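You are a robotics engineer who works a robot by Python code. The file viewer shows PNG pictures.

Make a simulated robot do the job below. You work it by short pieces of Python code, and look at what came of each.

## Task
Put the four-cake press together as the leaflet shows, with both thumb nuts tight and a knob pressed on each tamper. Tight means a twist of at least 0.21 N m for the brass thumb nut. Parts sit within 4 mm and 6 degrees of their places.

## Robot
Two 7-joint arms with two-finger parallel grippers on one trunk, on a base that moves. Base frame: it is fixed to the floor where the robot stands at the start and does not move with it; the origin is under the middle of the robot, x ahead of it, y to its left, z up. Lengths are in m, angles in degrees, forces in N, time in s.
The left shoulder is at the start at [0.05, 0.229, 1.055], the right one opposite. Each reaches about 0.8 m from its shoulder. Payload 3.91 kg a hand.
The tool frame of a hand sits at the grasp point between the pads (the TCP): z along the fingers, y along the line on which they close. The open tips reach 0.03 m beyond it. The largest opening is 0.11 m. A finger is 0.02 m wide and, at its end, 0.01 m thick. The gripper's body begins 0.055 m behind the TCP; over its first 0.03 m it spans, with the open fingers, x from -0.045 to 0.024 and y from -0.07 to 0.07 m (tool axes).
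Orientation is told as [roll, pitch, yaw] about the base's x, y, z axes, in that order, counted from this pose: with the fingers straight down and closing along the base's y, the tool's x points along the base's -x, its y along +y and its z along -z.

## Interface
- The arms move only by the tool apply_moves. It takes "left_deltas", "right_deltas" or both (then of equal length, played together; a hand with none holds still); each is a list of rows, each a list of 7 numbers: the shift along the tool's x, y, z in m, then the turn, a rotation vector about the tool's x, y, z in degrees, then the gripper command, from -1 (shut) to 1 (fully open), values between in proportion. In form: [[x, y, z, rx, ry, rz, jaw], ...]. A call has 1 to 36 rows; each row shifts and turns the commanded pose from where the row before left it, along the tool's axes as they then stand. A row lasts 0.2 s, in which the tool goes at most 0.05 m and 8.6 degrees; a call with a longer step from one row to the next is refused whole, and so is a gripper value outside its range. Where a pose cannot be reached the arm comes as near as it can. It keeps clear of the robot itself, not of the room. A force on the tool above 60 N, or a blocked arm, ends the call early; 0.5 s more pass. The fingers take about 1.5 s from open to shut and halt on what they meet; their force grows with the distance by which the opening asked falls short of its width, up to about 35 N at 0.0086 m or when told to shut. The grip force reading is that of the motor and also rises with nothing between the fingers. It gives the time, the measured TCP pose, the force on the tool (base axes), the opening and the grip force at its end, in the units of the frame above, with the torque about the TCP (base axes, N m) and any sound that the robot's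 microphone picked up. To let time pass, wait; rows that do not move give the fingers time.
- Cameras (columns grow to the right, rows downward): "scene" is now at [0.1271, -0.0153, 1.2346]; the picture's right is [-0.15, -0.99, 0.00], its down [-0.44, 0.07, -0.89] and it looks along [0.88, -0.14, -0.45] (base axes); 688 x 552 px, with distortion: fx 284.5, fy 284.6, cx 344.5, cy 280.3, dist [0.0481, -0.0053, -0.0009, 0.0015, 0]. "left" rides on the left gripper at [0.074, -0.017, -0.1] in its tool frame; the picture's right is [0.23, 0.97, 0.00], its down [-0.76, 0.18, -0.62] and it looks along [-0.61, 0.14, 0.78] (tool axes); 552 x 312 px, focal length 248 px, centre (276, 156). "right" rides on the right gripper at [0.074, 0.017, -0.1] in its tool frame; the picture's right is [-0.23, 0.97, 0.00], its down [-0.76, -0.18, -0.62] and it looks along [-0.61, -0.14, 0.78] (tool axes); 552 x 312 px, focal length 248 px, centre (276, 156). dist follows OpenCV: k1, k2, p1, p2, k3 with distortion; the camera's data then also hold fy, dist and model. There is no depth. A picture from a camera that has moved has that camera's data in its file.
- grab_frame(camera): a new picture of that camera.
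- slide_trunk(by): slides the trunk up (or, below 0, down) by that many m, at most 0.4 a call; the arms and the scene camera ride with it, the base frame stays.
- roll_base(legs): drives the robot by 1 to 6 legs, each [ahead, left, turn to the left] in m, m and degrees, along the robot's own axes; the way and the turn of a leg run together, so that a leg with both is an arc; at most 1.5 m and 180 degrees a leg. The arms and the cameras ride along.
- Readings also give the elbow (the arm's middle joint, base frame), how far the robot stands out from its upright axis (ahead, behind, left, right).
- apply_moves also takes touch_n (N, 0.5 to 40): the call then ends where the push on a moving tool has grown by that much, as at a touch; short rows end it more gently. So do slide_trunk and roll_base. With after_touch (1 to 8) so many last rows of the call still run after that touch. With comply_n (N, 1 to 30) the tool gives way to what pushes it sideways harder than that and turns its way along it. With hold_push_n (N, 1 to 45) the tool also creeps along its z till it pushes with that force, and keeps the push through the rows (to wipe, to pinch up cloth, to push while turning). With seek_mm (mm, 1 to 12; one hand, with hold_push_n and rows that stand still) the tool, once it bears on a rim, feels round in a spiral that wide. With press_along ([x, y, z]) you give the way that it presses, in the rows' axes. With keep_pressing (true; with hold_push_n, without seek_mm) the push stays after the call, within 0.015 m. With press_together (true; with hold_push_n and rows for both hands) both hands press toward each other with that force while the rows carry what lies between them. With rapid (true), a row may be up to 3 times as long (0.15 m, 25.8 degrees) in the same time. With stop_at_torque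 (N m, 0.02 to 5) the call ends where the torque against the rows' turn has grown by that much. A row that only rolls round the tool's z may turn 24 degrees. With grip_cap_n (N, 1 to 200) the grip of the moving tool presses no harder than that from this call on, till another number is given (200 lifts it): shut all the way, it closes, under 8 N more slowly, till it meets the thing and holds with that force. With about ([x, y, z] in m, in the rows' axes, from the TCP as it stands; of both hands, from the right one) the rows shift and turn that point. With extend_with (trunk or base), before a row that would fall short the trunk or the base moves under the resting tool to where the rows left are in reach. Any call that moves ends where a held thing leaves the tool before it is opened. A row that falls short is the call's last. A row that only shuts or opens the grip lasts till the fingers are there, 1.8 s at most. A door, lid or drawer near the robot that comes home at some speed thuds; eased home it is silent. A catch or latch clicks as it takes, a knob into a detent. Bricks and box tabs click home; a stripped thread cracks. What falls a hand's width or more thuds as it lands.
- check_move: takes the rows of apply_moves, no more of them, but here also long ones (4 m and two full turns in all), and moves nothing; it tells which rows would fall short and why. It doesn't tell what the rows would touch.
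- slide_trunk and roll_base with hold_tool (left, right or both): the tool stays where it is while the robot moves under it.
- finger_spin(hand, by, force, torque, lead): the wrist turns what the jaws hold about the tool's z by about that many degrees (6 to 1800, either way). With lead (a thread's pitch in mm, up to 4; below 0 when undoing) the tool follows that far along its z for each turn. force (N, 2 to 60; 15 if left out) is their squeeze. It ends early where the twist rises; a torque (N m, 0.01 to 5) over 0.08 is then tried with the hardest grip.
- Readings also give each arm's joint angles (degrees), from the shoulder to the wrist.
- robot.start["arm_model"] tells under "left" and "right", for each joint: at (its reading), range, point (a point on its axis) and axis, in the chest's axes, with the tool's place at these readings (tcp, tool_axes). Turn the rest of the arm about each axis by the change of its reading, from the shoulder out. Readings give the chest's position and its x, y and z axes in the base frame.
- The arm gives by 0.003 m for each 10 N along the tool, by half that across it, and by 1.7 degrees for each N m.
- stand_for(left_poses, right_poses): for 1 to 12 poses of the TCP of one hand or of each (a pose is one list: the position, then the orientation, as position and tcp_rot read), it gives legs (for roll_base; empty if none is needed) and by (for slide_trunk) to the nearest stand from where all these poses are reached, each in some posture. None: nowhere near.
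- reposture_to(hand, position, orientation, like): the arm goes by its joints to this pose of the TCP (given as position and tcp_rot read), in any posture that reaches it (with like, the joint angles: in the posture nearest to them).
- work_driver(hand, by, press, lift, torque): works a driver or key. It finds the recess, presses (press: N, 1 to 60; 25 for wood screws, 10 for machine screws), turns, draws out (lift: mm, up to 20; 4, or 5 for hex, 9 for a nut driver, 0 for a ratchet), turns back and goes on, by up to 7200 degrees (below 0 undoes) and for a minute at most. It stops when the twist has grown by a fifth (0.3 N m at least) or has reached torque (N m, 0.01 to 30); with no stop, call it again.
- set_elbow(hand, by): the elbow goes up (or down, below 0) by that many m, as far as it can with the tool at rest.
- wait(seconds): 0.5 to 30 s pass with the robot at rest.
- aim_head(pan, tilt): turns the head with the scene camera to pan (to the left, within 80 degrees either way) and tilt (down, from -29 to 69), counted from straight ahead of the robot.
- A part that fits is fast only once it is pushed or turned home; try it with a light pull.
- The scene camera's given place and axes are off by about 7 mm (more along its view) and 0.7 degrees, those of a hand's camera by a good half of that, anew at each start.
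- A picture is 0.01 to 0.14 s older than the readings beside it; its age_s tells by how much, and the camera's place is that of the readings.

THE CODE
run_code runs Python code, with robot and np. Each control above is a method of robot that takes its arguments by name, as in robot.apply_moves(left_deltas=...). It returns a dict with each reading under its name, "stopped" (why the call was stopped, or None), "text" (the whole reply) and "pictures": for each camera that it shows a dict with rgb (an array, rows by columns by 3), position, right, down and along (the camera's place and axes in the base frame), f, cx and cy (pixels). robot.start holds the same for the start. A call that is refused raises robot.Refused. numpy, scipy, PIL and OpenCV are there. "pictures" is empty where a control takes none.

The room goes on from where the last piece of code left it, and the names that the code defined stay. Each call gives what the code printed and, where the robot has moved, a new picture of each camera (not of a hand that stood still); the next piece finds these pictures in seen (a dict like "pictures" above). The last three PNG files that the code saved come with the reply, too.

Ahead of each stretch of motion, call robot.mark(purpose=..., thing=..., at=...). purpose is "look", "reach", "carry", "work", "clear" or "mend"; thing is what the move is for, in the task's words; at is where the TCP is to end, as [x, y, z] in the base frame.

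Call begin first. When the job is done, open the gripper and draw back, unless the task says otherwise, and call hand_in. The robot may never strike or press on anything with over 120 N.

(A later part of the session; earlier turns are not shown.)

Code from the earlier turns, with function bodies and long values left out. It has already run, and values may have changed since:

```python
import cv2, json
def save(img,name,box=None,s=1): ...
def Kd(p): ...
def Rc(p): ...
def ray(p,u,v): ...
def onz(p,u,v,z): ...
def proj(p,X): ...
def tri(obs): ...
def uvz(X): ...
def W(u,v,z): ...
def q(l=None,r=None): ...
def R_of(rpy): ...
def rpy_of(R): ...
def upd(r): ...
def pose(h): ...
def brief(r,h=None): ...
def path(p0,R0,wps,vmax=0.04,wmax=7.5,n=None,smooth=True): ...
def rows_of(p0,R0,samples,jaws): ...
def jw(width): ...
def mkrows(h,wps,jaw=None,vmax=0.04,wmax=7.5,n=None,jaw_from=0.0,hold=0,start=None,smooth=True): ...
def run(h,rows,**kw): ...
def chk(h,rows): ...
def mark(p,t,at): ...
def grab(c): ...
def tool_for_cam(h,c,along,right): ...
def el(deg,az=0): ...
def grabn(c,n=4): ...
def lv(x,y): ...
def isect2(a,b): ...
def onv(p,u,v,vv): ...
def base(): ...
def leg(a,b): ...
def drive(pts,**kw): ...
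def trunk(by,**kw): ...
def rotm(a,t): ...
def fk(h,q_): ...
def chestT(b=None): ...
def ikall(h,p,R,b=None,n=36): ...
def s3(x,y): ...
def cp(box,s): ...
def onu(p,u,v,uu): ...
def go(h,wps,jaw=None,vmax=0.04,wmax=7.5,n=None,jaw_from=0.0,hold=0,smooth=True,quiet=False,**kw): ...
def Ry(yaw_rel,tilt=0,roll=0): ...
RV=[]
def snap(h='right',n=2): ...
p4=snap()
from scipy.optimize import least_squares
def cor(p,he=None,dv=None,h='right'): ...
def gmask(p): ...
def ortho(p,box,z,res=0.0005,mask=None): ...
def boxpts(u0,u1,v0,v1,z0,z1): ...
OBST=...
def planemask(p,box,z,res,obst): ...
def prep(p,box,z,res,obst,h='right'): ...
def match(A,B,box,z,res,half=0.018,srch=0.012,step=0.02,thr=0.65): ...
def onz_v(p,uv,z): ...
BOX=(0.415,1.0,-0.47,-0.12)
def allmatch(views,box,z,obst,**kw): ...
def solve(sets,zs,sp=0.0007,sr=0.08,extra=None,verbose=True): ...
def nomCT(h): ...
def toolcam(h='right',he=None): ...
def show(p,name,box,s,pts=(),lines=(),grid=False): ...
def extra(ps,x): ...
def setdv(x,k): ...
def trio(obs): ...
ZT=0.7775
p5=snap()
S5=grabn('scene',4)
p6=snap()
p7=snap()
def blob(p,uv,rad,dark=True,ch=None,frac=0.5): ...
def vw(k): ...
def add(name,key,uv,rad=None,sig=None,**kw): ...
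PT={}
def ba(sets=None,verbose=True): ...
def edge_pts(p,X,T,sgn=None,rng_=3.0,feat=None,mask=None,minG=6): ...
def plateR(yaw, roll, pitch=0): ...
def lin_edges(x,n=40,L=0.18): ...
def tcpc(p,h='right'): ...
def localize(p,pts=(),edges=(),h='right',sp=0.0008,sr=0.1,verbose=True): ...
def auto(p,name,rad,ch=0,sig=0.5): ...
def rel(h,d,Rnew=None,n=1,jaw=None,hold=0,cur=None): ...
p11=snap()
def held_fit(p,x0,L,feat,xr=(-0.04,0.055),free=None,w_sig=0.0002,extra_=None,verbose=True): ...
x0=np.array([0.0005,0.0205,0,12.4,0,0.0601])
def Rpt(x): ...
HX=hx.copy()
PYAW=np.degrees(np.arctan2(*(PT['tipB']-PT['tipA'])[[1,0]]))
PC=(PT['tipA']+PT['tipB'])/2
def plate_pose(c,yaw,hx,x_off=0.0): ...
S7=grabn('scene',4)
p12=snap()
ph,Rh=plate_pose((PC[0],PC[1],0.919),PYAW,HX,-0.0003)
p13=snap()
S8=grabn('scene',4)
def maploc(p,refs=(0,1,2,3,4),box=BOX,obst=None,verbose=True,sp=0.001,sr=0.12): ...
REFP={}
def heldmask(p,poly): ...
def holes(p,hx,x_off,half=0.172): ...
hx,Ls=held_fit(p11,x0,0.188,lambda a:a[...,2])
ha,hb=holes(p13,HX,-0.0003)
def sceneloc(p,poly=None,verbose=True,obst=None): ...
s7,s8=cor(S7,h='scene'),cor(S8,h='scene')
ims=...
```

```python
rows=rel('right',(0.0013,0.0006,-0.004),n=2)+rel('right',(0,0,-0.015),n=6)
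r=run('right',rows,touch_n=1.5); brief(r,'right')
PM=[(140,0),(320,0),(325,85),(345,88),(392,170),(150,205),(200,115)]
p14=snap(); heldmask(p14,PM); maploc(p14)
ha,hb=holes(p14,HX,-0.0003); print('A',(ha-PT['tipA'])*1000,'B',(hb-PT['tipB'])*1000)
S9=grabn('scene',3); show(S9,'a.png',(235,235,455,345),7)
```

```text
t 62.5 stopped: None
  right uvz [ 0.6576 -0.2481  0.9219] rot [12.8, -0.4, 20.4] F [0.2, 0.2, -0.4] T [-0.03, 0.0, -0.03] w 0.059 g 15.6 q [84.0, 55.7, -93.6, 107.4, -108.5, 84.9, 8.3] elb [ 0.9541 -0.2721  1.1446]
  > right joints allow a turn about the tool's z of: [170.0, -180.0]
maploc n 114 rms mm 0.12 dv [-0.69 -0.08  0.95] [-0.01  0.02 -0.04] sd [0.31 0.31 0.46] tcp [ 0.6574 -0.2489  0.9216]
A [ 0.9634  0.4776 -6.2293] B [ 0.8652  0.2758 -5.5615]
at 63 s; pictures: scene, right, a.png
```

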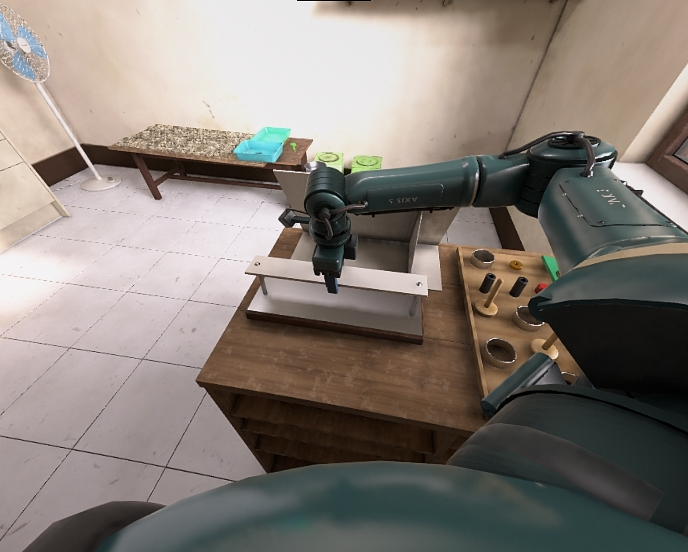

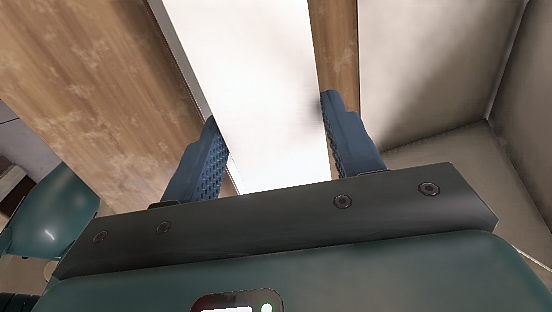

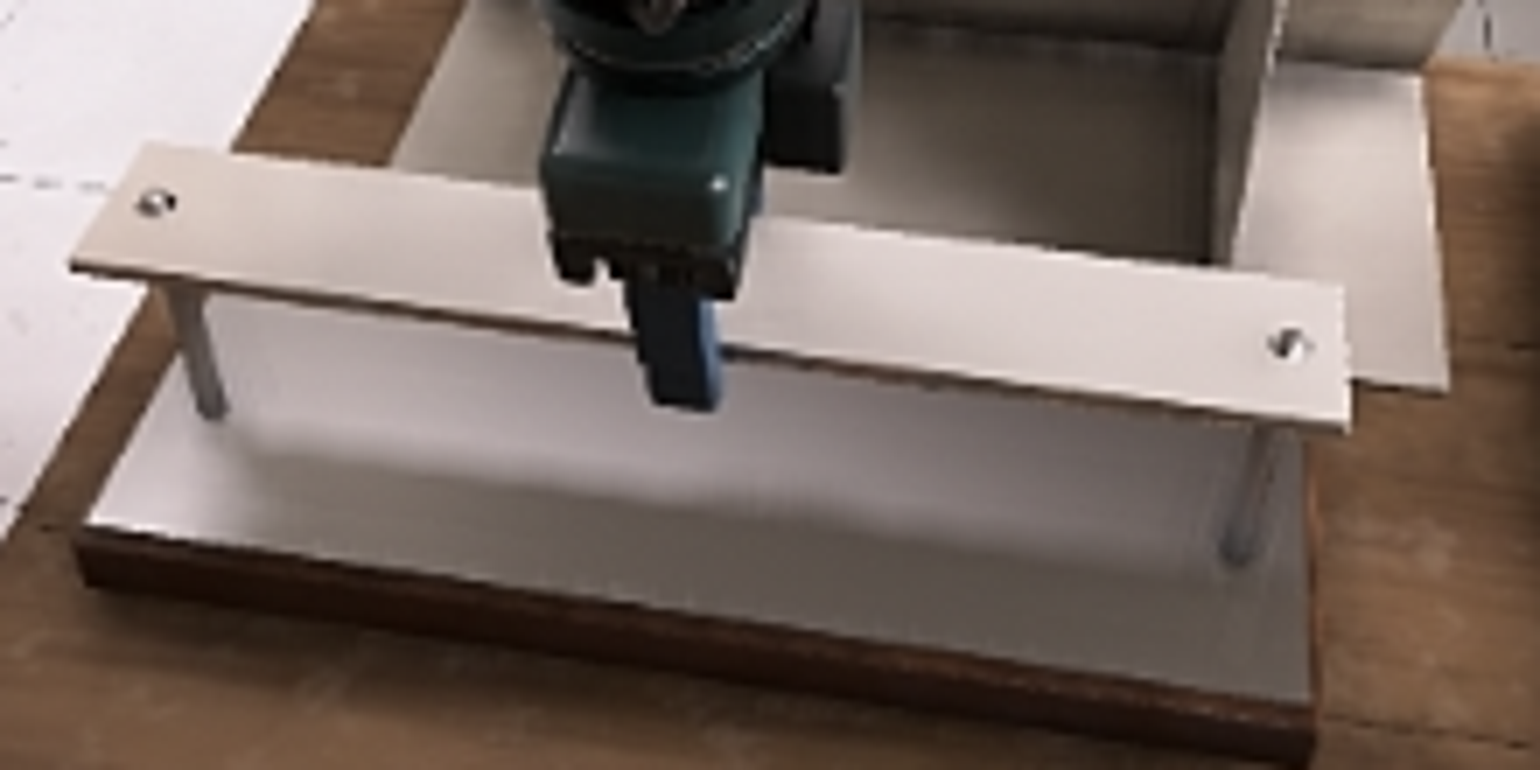

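```python
rows=rel('right',(-0.0006,-0.0003,-0.006),n=2)+rel('right',(0,0,-0.024),n=8)
r=run('right',rows,touch_n=2.0); brief(r,'right')
p15=snap(); heldmask(p15,PM); maploc(p15)
ha,hb=holes(p15,HX,-0.0003); print('A',(ha-PT['tipA'])*1000,'B',(hb-PT['tipB'])*1000)
S9=grabn('scene',3); show(S9,'a.png',(235,235,455,345),7); show(p15,'b.png',(140,0,400,200),3,lines=Ls)
```

```text
t 64.9 stopped: None
  right uvz [ 0.6566 -0.2487  0.8911] rot [12.8, -0.4, 20.4] F [0.2, 0.2, -1.3] T [-0.02, 0.0, 0.03] w 0.059 g 15.3 q [80.5, 54.7, -94.9, 105.8, -111.6, 81.6, 9.1] elb [ 0.9506 -0.2743  1.1316]
  > right joints allow a turn about the tool's z of: [170.0, -180.0]
maploc n 98 rms mm 0.13 dv [-1.    0.7   0.47] [ 0.02 -0.   -0.02] sd [0.3  0.27 0.46] tcp [ 0.6568 -0.2492  0.8907]
A [  0.3812   0.2213 -37.1644] B [  0.2831   0.0074 -36.5023]
at 65 s; pictures: scene, right, a.png, b.png
```

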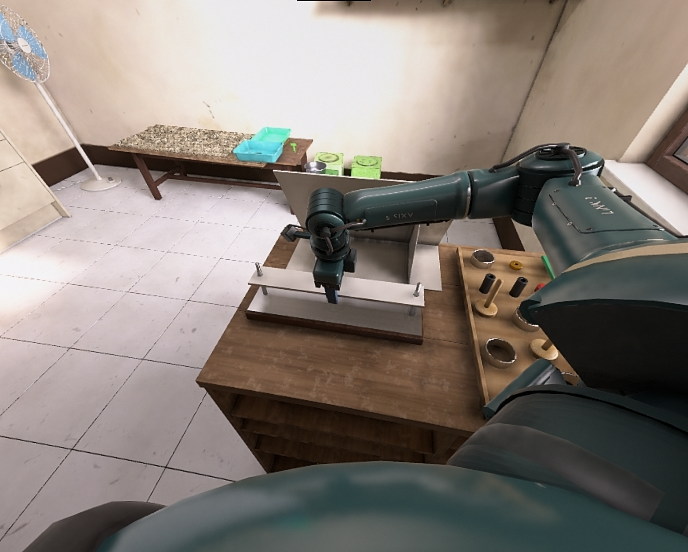

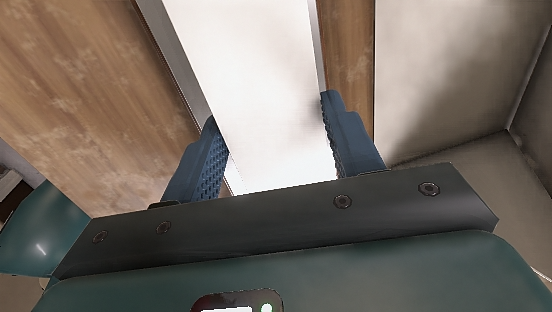

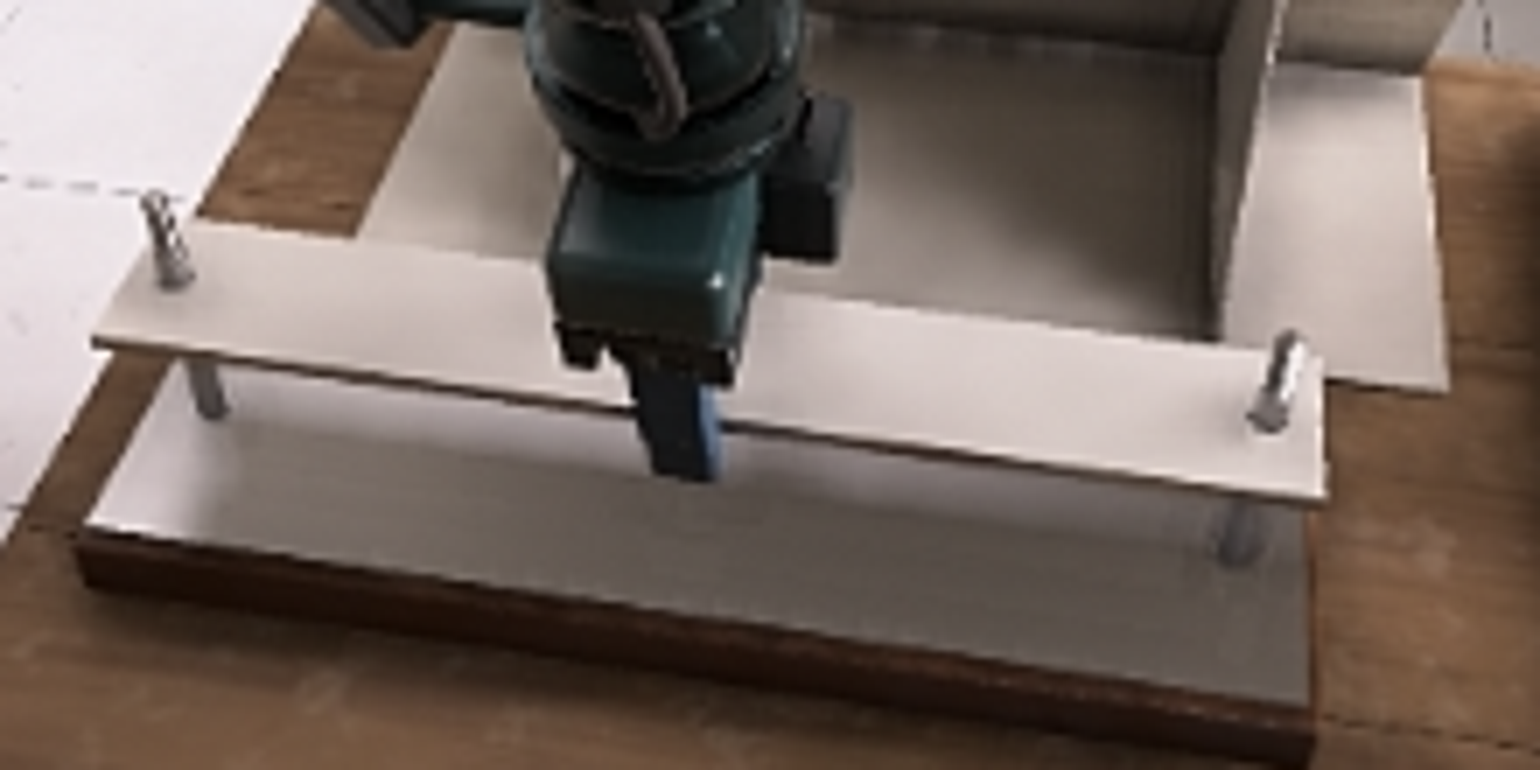

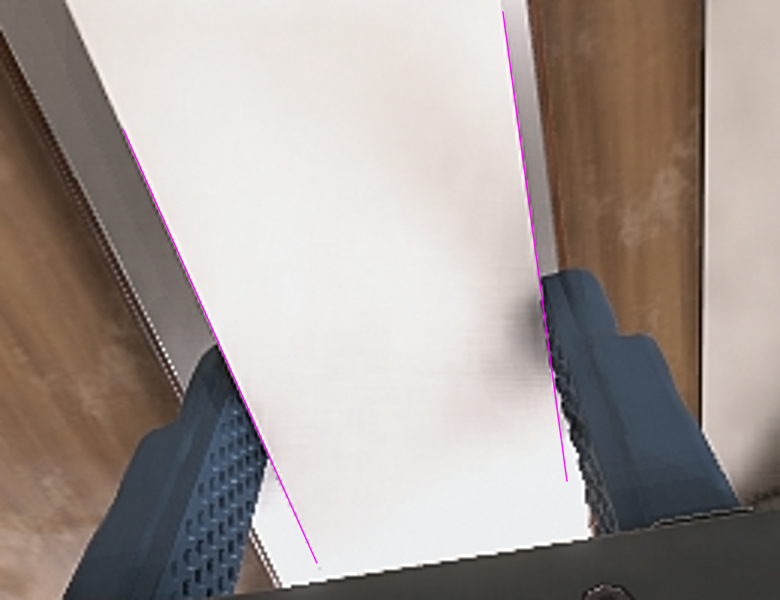

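```python
r=run('right',rel('right',(-0.0002,0,-0.0405),n=8),touch_n=3.0); brief(r,'right')
if not r['stopped']:
    mark('clear','liner',W(0.70,-0.26,0.95))
    r=run('right',rel('right',(0,0,0),n=1,jaw=jw(0.067))); brief(r,'right')
S9=grabn('scene',3); show(S9,'a.png',(235,235,455,345),7)
```

```text
t 67.2 stopped: stopped in row 8 (right hand): the force on the tool changed by as much as was asked; the commanded pose now lies on the row's line, as far along as the tool got
  right uvz [ 0.6558 -0.2483  0.8533] rot [12.6, -0.8, 20.7] F [1.1, 1.2, -6.4] T [0.0, 0.04, 0.05] w 0.0583 g 17.1 q [76.5, 53.2, -96.3, 103.1, -114.9, 77.8, 9.6] elb [ 0.9431 -0.2766  1.1215]
  > right joints allow a turn about the tool's z of: [170.0, -180.0]
  > stopped in row 8 (right hand): the force on the tool changed by as much as was asked; the commanded pose now lies on the row's line, as far along as the tool got
at 67 s; pictures: scene, right, a.png
```

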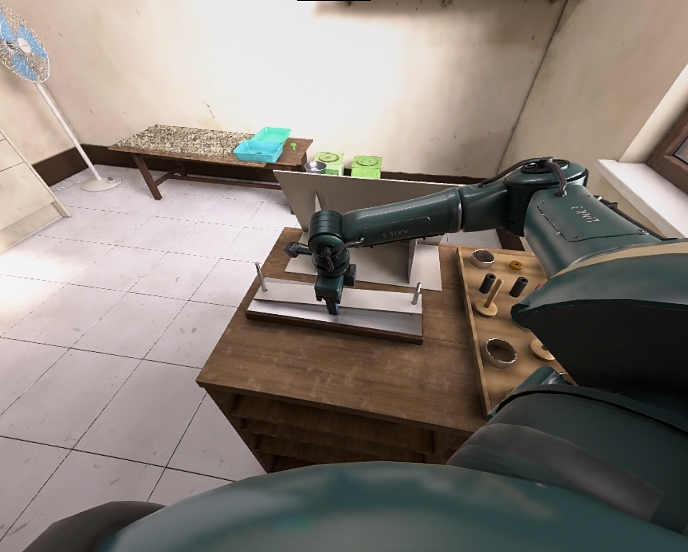

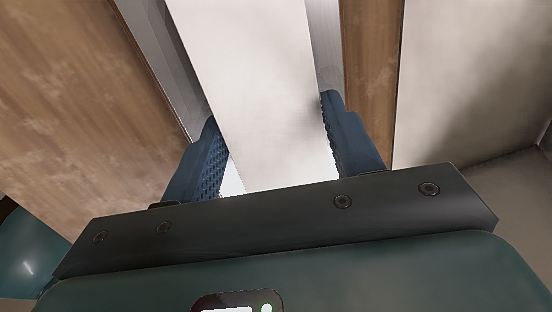

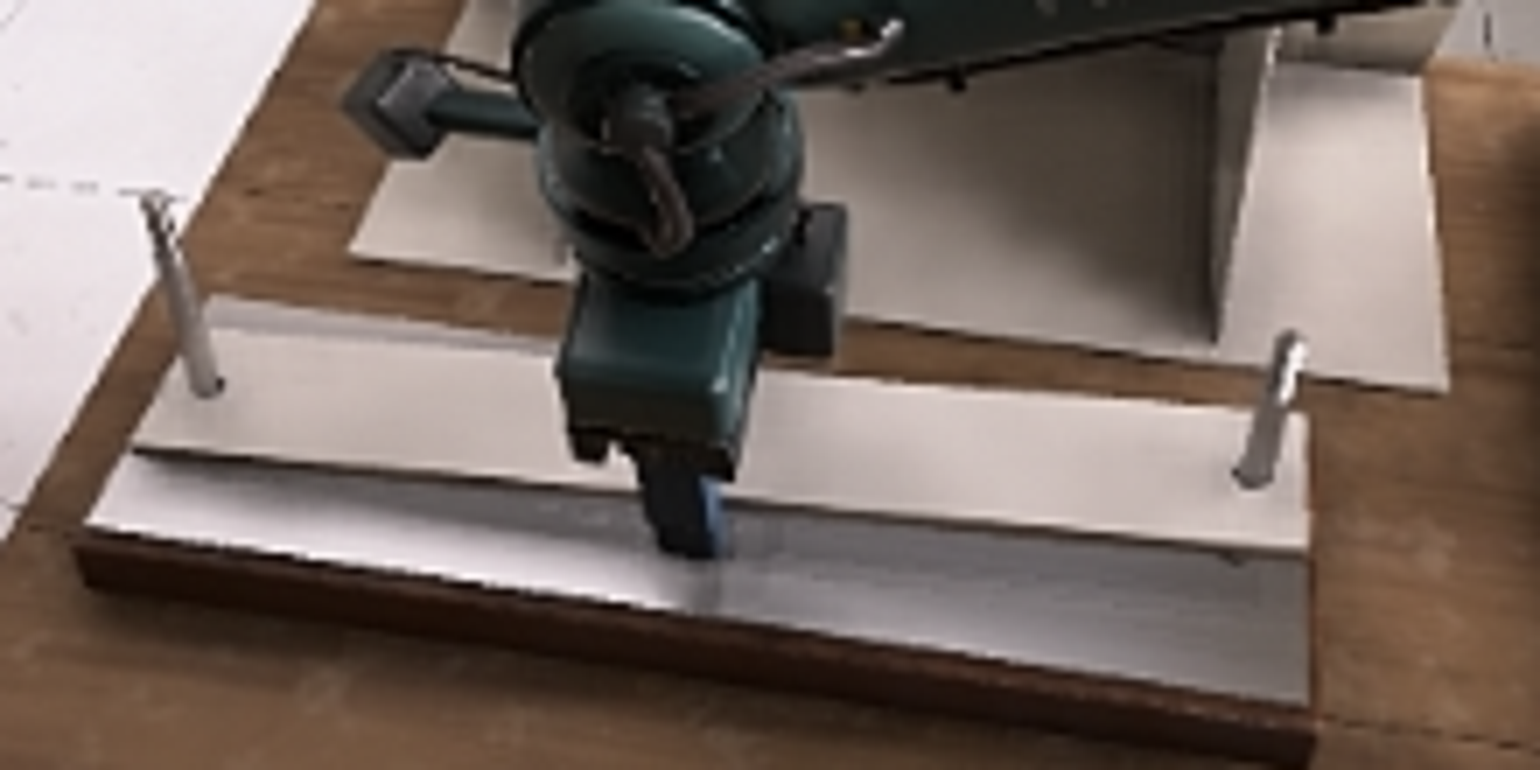

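```python
p16=snap(); heldmask(p16,[(100,0),(350,0),(350,88),(392,170),(150,205),(190,125)]); maploc(p16)
x1=x0.copy(); x1[4]=-3.5
hx,Ls2=held_fit(p16,x1,0.188,lambda a:a[...,2],xr=(-0.02,0.055))
ha,hb=holes(p16,hx,-0.0003); print('A',ha,'B',hb)
sceneloc(S9); s9=cor(S9,h='scene'); f7=cp((235,235),7)
for nm,xy,vv in(('A near corner',(133,448),PT['tipA'][1]-0.03),('B near corner',(1308,546),PT['tipB'][1]-0.03),('A far',(205,328),PT['tipA'][1]+0.03),('B far',(1308,412),PT['tipB'][1]+0.03)):
    print(nm,onv(s9,*f7(*xy),vv))
show(p16,'a.png',(100,0,400,200),4,lines=Ls2)
save(np.hstack([show(S9,None,(245,255,295,320),12),show(S9,None,(385,275,435,340),12)]),'b.png')
```

```text
maploc n 65 rms mm 0.17 dv [0.48 0.35 0.31] [-0.    0.    0.03] sd [0.31 0.26 0.49] tcp [ 0.657  -0.2492  0.853 ]
held y,z mm [-0.0461 20.6877] yaw,roll,pitch [-1.0665 12.6294 -4.443 ] w 0.060062290004651804 cost 19.0 [40, 40] sd [0.0002 0.0005 0.1315 1.0222 0.4137 0.0002]
A [ 0.4862 -0.2457  0.8174] B [ 0.8288 -0.2438  0.8482]
sceneloc n 250 rms 0.21 [-0.66  0.34 -2.55] [ 0.11 -0.04  0.07]
A near corner [ 0.4718 -0.2757  0.8209]
B near corner [ 0.8433 -0.2736  0.8522]
A far [ 0.4718 -0.2157  0.8175]
B far [ 0.8449 -0.2136  0.8464]
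at 67 s; pictures: a.png, b.png
```

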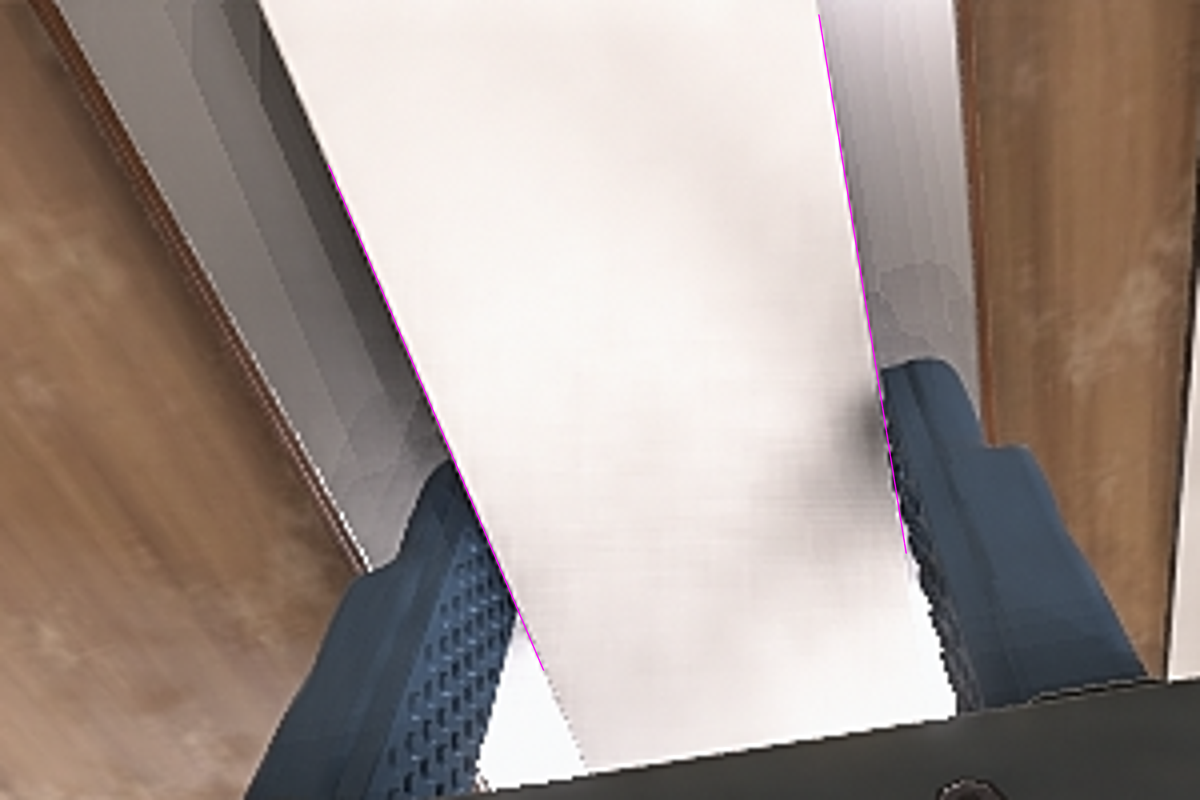

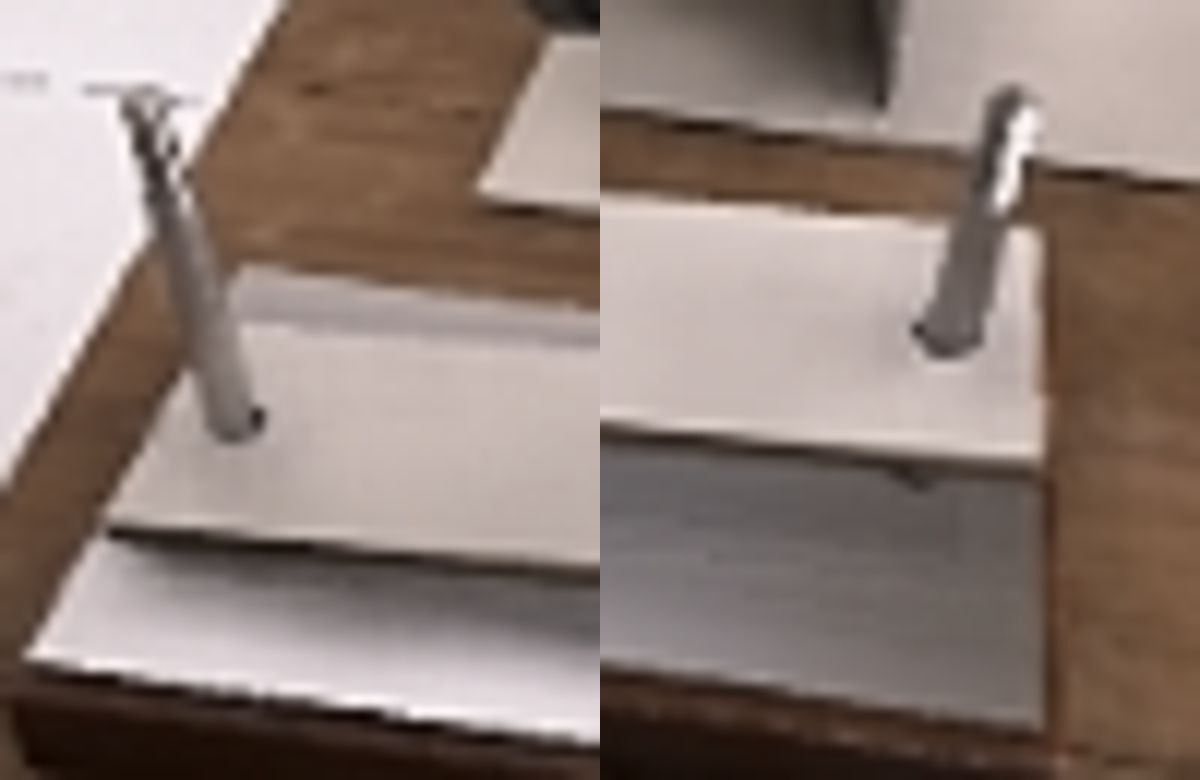

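```python
mark('clear','liner',W(0.657,-0.249,0.853))
r=run('right',rel('right',(0,0,0),n=1,jaw=jw(0.068))); brief(r,'right')
S9=grabn('scene',3); show(S9,'a.png',(235,235,455,345),7)
```

```text
t 69.4 stopped: None
  right uvz [ 0.6565 -0.2479  0.8526] rot [12.6, -0.1, 20.6] F [-0.5, -0.4, -0.4] T [-0.02, 0.01, 0.01] w 0.0675 g 0.1 q [76.3, 53.4, -96.2, 103.2, -115.0, 77.2, 9.5] elb [ 0.9472 -0.2734  1.1202]
  > right joints allow a turn about the tool's z of: [170.0, -190.0]
at 69 s; pictures: scene, right, a.png
```

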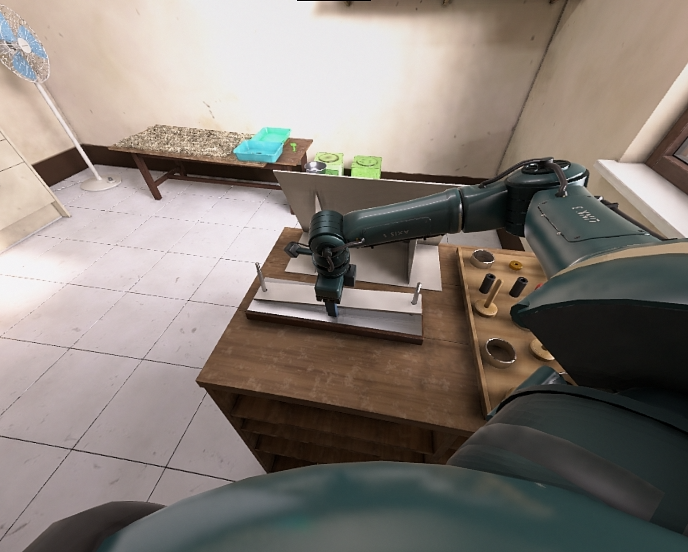

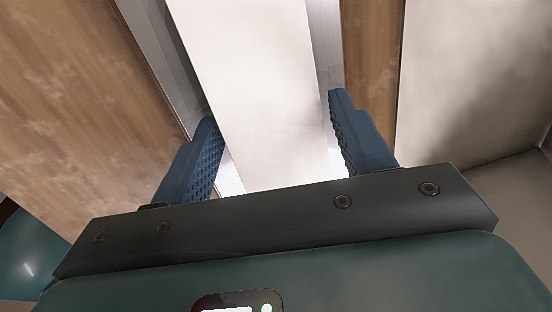

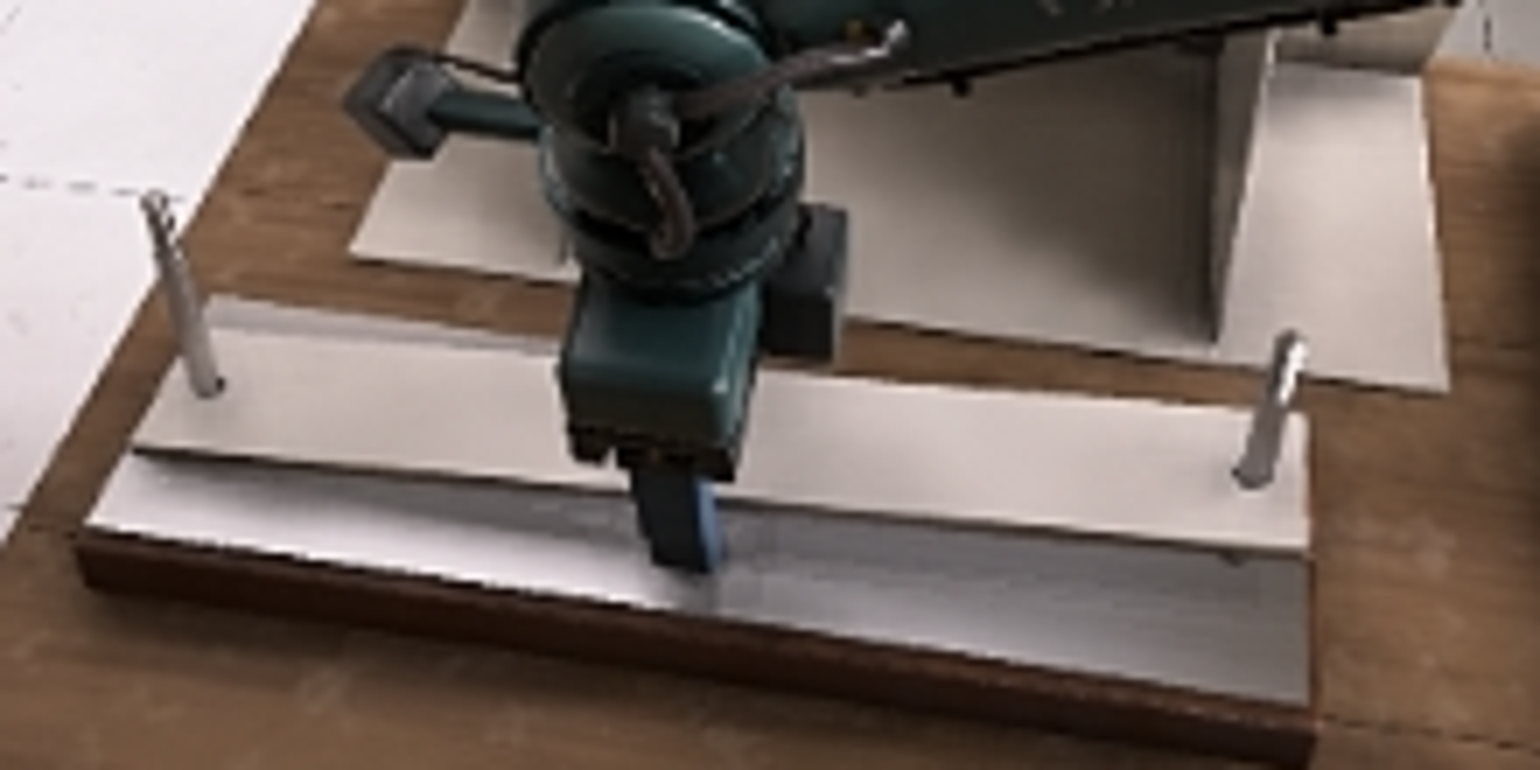

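```python
mark('mend','liner',W(0.79,-0.244,0.86))
p0,R0_=pose('right'); c=uvz(p0)
r=go('right',[(W(c[0],c[1]-0.003,c[2]+0.03),R0_),(W(0.73,-0.246,0.90),Ry(0,roll=-5)),(W(0.79,-0.244,0.882),Ry(0))],jaw=jw(0.026),jaw_from=0.35,vmax=0.022,hold=1)
r=run('right',rel('right',(0,0,-0.021),n=7),touch_n=20); brief(r,'right')
S9=grabn('scene',3); show(S9,'a.png',(235,235,455,345),7)
```

```text
t 71.9 stopped: None
  right uvz [ 0.7898 -0.2466  0.8843] rot [0.3, 0.1, 20.6] F [-0.8, 0.0, 0.6] T [0.01, -0.03, 0.02] w 0.0277 g 0.0 q [75.2, 78.6, -92.9, 112.9, -100.1, 75.0, -9.4] elb [ 1.0722 -0.3134  1.1512]
  > right joints allow a turn about the tool's z of: [180.0, -160.0]
t 73.8 stopped: None
  right uvz [ 0.7885 -0.2459  0.8624] rot [0.3, 0.1, 20.6] F [0.4, -0.2, -0.1] T [0.0, 0.01, 0.05] w 0.0258 g 0.0 q [72.9, 77.5, -94.0, 111.4, -101.7, 72.2, -9.2] elb [ 1.0678 -0.3146  1.1488]
  > right joints allow a turn about the tool's z of: [180.0, -160.0]
at 74 s; pictures: scene, right, a.png
```

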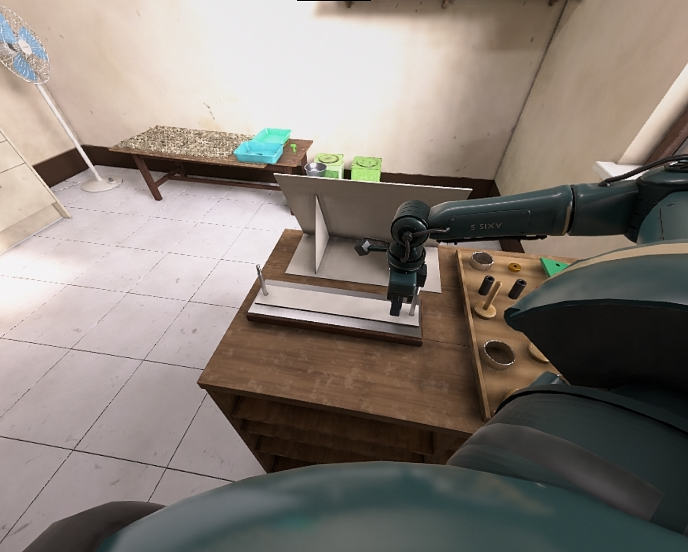

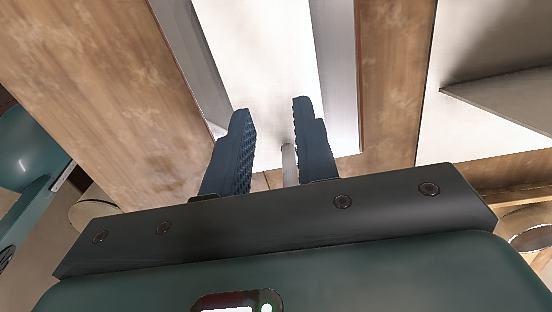

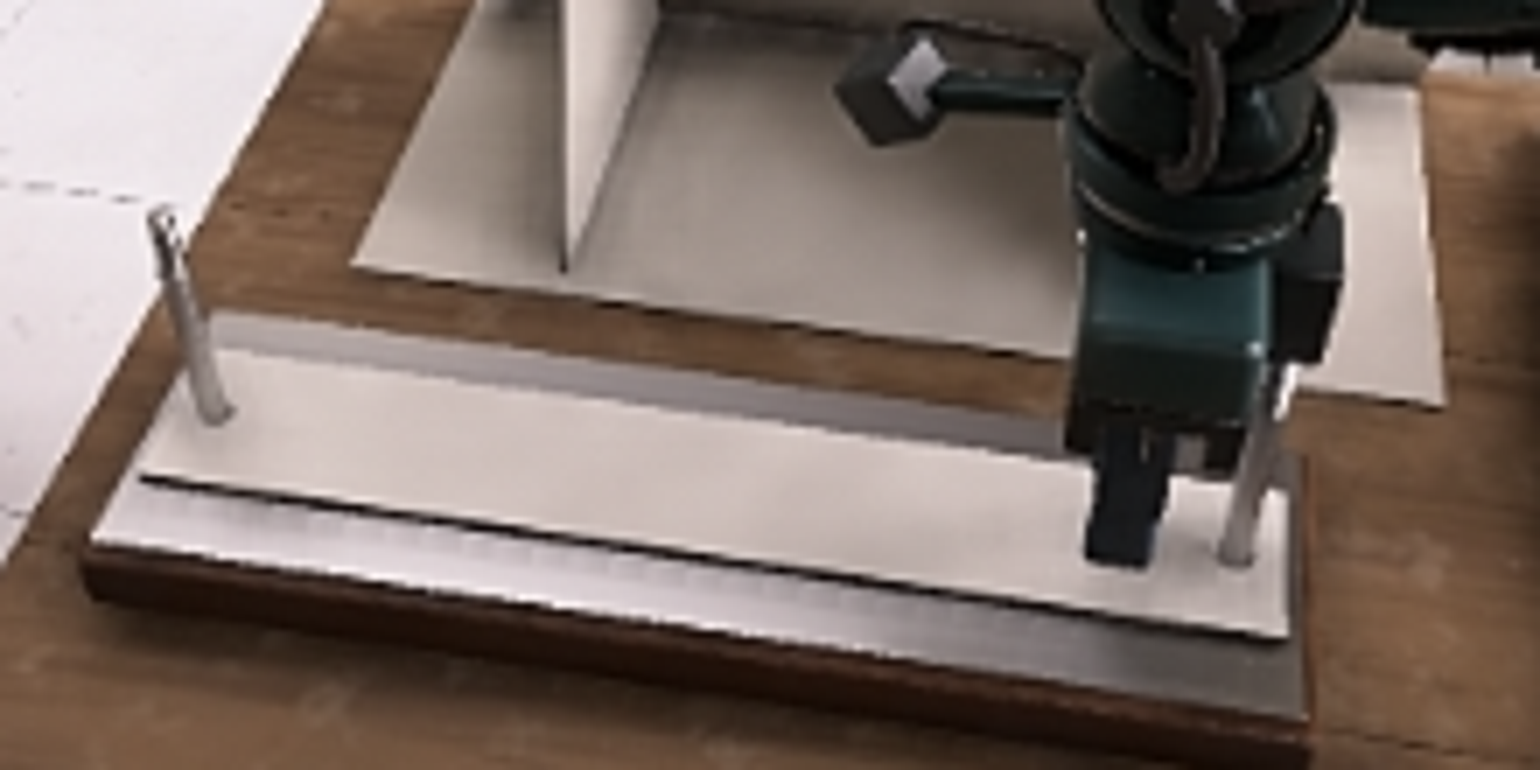

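```python
p17=snap(); heldmask(p17,[(225,105),(255,105),(260,200),(195,200)]); cv2.fillPoly(p17['mask'],[np.array([(288,92),(315,92),(345,180),(295,190)])],0); maploc(p17)
def circ(c,r_,n=48): 
    a=np.linspace(0,2*np.pi,n); return np.array([W(c[0]+r_*np.cos(t),c[1]+r_*np.sin(t),c[2]) for t in a])
show(p17,'a.png',(200,90,380,200),6,lines=[proj(cor(p17),circ((*PT['tipB'][:2],0.8135),0.005))])
def green_model(x,n=30):
    c=W(*x[:3]); R=plateR(x[3],x[4],x[6]); X=[];T=[];tag=[]
    s=np.linspace(-0.18,0.18,n)[:,None]
    for k,sg in enumerate((1,-1)): X.append(c+s*R[:,0]+sg*x[5]/2*R[:,1]); T.append(np.tile(R[:,0],(n,1))); tag+= [k]*n
    a=np.linspace(0,2*np.pi,n,endpoint=False)[:,None]
    for k,o in enumerate((-1.5,-.5,.5,1.5)):
        X.append(c+o*x[8]*R[:,0]+x[7]*(np.cos(a)*R[:,0]+np.sin(a)*R[:,1])); T.append(-np.sin(a)*R[:,0]+np.cos(a)*R[:,1]); tag+=[2+k]*n
    X=np.vstack(X);T=np.vstack(T);tag=np.array(tag)
    N=np.cross(R[:,2],T); N[tag==1]*=-1   # wall normal, pointing out of the material
    return X,T,N,tag
gfeat=lambda a:(a[...,1]-a[...,0])
xg=np.array([1.21,-0.160,0.8011,90,12.5,0.08,0,0.028,0.0738])
gv=[(cor(p5),gmask(p5)),(cor(p6),gmask(p6)),(cor(p7),gmask(p7)),(cor(p4),gmask(p4)),(cor(p12),gmask(p12)),(cor(S5,h='scene'),None)]
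for it in range(3):
    X,T,N,tag=green_model(xg); ob=[]
    for p,m in gv:
        sil=np.where(((p['position']-X)*N).sum(1)<0)[0]   # wall turned away: a clean silhouette
        i,uv,nn=edge_pts(p,X[sil],T[sil],feat=gfeat,mask=m,rng_=3 if it==0 else 2,minG=12); ob.append((sil[i],uv,nn))
    def f(x):
        X=green_model(x)[0]; return np.concatenate([((proj(p,X[i])-uv)*nn).sum(1)/0.5 for (p,m),(i,uv,nn) in zip(gv,ob) if len(i)])
    s=least_squares(f,xg,loss='soft_l1',x_scale=[.001]*3+[1,1,.001,1,.001,.001]); xg=s.x; print(xg,round(s.cost),[len(o[0]) for o in ob])
X,T,N,tag=green_model(xg)
show(p12,'b.png',(320,0,552,180),5,lines=[proj(cor(p12),X[tag==k]) for k in range(6)])
```

```text
maploc n 115 rms mm 0.2 dv [0.84 0.56 0.31] [ 0.03 -0.04  0.04] sd [0.25 0.26 0.28] tcp [ 0.7901 -0.2455  0.8634]
[ 1.2096 -0.1603  0.8008 90.2929 12.2325  0.0801  0.1334  0.0288  0.074 ] 40 [58, 55, 38, 0, 11, 89]
[ 1.2096 -0.1603  0.8009 90.3001 12.2356  0.0801  0.1405  0.0289  0.074 ] 40 [58, 55, 38, 0, 11, 89]
[ 1.2096 -0.1603  0.8008 90.2969 12.234   0.0801  0.1445  0.0289  0.074 ] 41 [58, 55, 38, 0, 11, 89]
at 74 s; pictures: a.png, b.png
```

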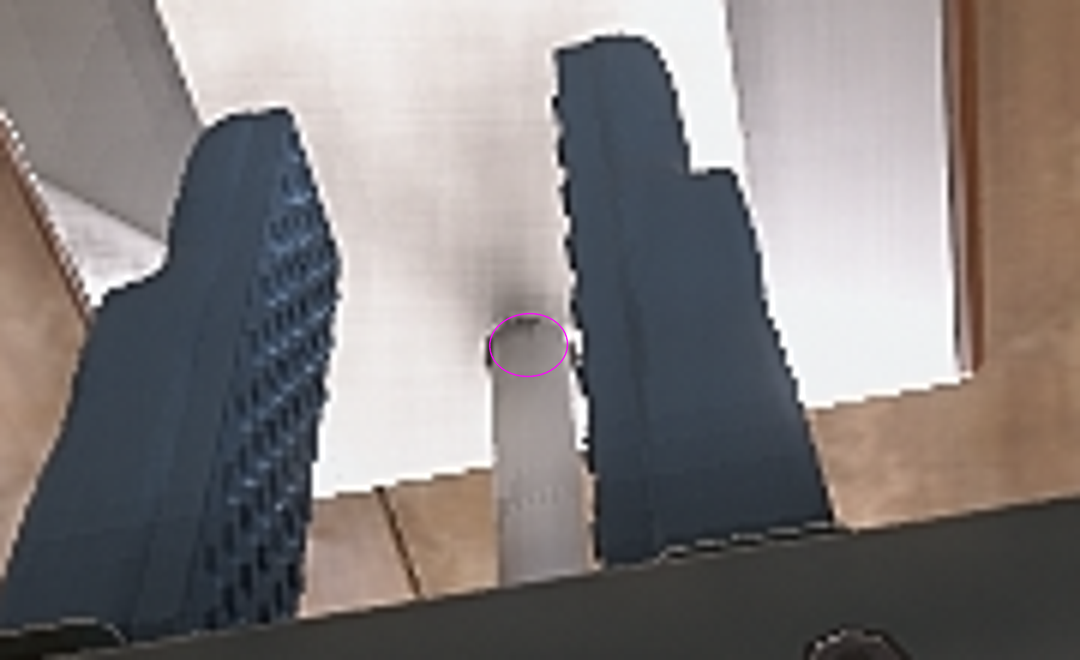

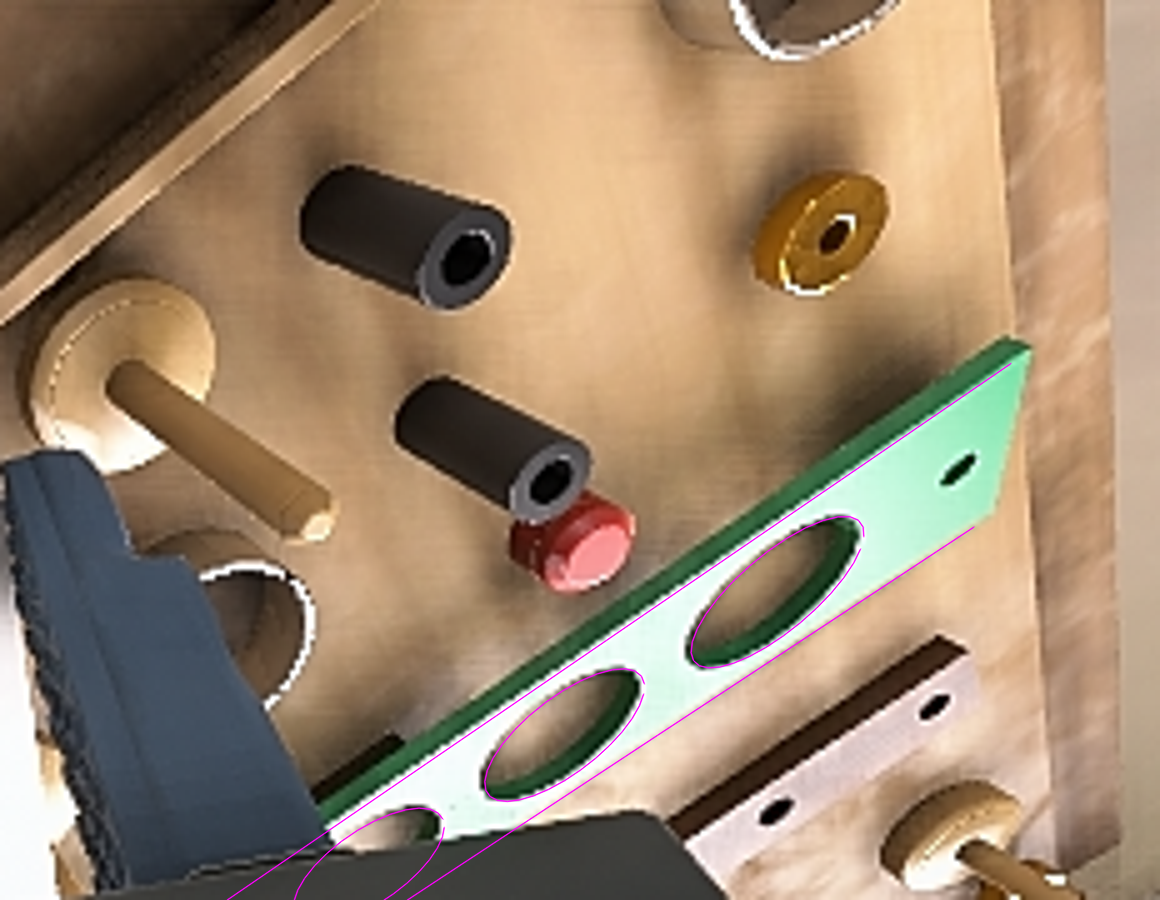

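```python
RG=Ry(-89.7,roll=8)
mark('reach','green plate',W(1.2127,-0.1603,0.8242))
r=go('right',[(W(0.795,-0.245,0.95),Ry(-8)),(W(1.0,-0.21,0.965),Ry(-45)),(W(1.205,-0.162,0.925),Ry(-85,roll=6)),(W(1.2127,-0.1603,0.848),RG)],jaw=jw(0.089),jaw_from=0.2,vmax=0.04)
p18=snap()
def green_edges(p,x,m=None,sig=1.0):
    X,T,N,tag=green_model(x); pc=cor(p); sil=np.where(((pc['position']-X)*N).sum(1)<0)[0]
    i,uv,nn=edge_pts(pc,X[sil],T[sil],feat=gfeat,mask=m,rng_=4,minG=12); return [(X[sil[i]],uv,nn,sig)]
def fmask(w,h='right',pad=4):
    """mask of the hand for opening w"""
    m=np.full((312,552),255,np.uint8); tc=toolcam()
    cv2.fillPoly(m,[np.array([(0,312),(45,275),(85,208),(490,153),(504,222),(552,290),(552,312)])],0)
    for s in(-1,1):
        pts=[(sx*0.011,s*(w/2+dy),z) for sx in(-1,1) for dy,z in((0,0.03),(0.011,0.03),(0.016,0.008),(0.022,-0.04),(0,-0.04))]
        cv2.fillConvexPoly(m,cv2.convexHull(proj(tc,pts).astype(np.int32)),0)
    return cv2.erode(m,np.ones((2*pad+1,2*pad+1),np.uint8))
p18['mask']=fmask(p18['w'])
localize(p18,[],green_edges(p18,xg,p18['mask']))
X,T,N,tag=green_model(xg)
show(p18,'a.png',(0,0,552,230),3,lines=[proj(cor(p18),X[tag==k][:20] if k<2 else X[tag==k]) for k in (0,1,2,3,4)])
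```

```text
t 77.8 stopped: None
  right uvz [ 1.2139 -0.1618  0.8497] rot [-8.0, -0.2, -69.9] F [-0.2, 0.3, -0.3] T [0.07, 0.02, 0.03] w 0.089 g 0.1 q [92.5, 109.7, -119.9, 60.4, -67.8, 67.2, -10.2] elb [ 1.1891 -0.4331  1.1579]
  > right joints allow a turn about the tool's z of: [190.0, -160.0]
loc [ 0.8671 -0.1848  0.7636] [ 0.0085 -0.0015 -0.006 ] cost 4.2 tcp [ 1.2155 -0.1618  0.8503] [ -8.006   -0.076  -69.9111]
at 78 s; pictures: scene, right, a.png
```

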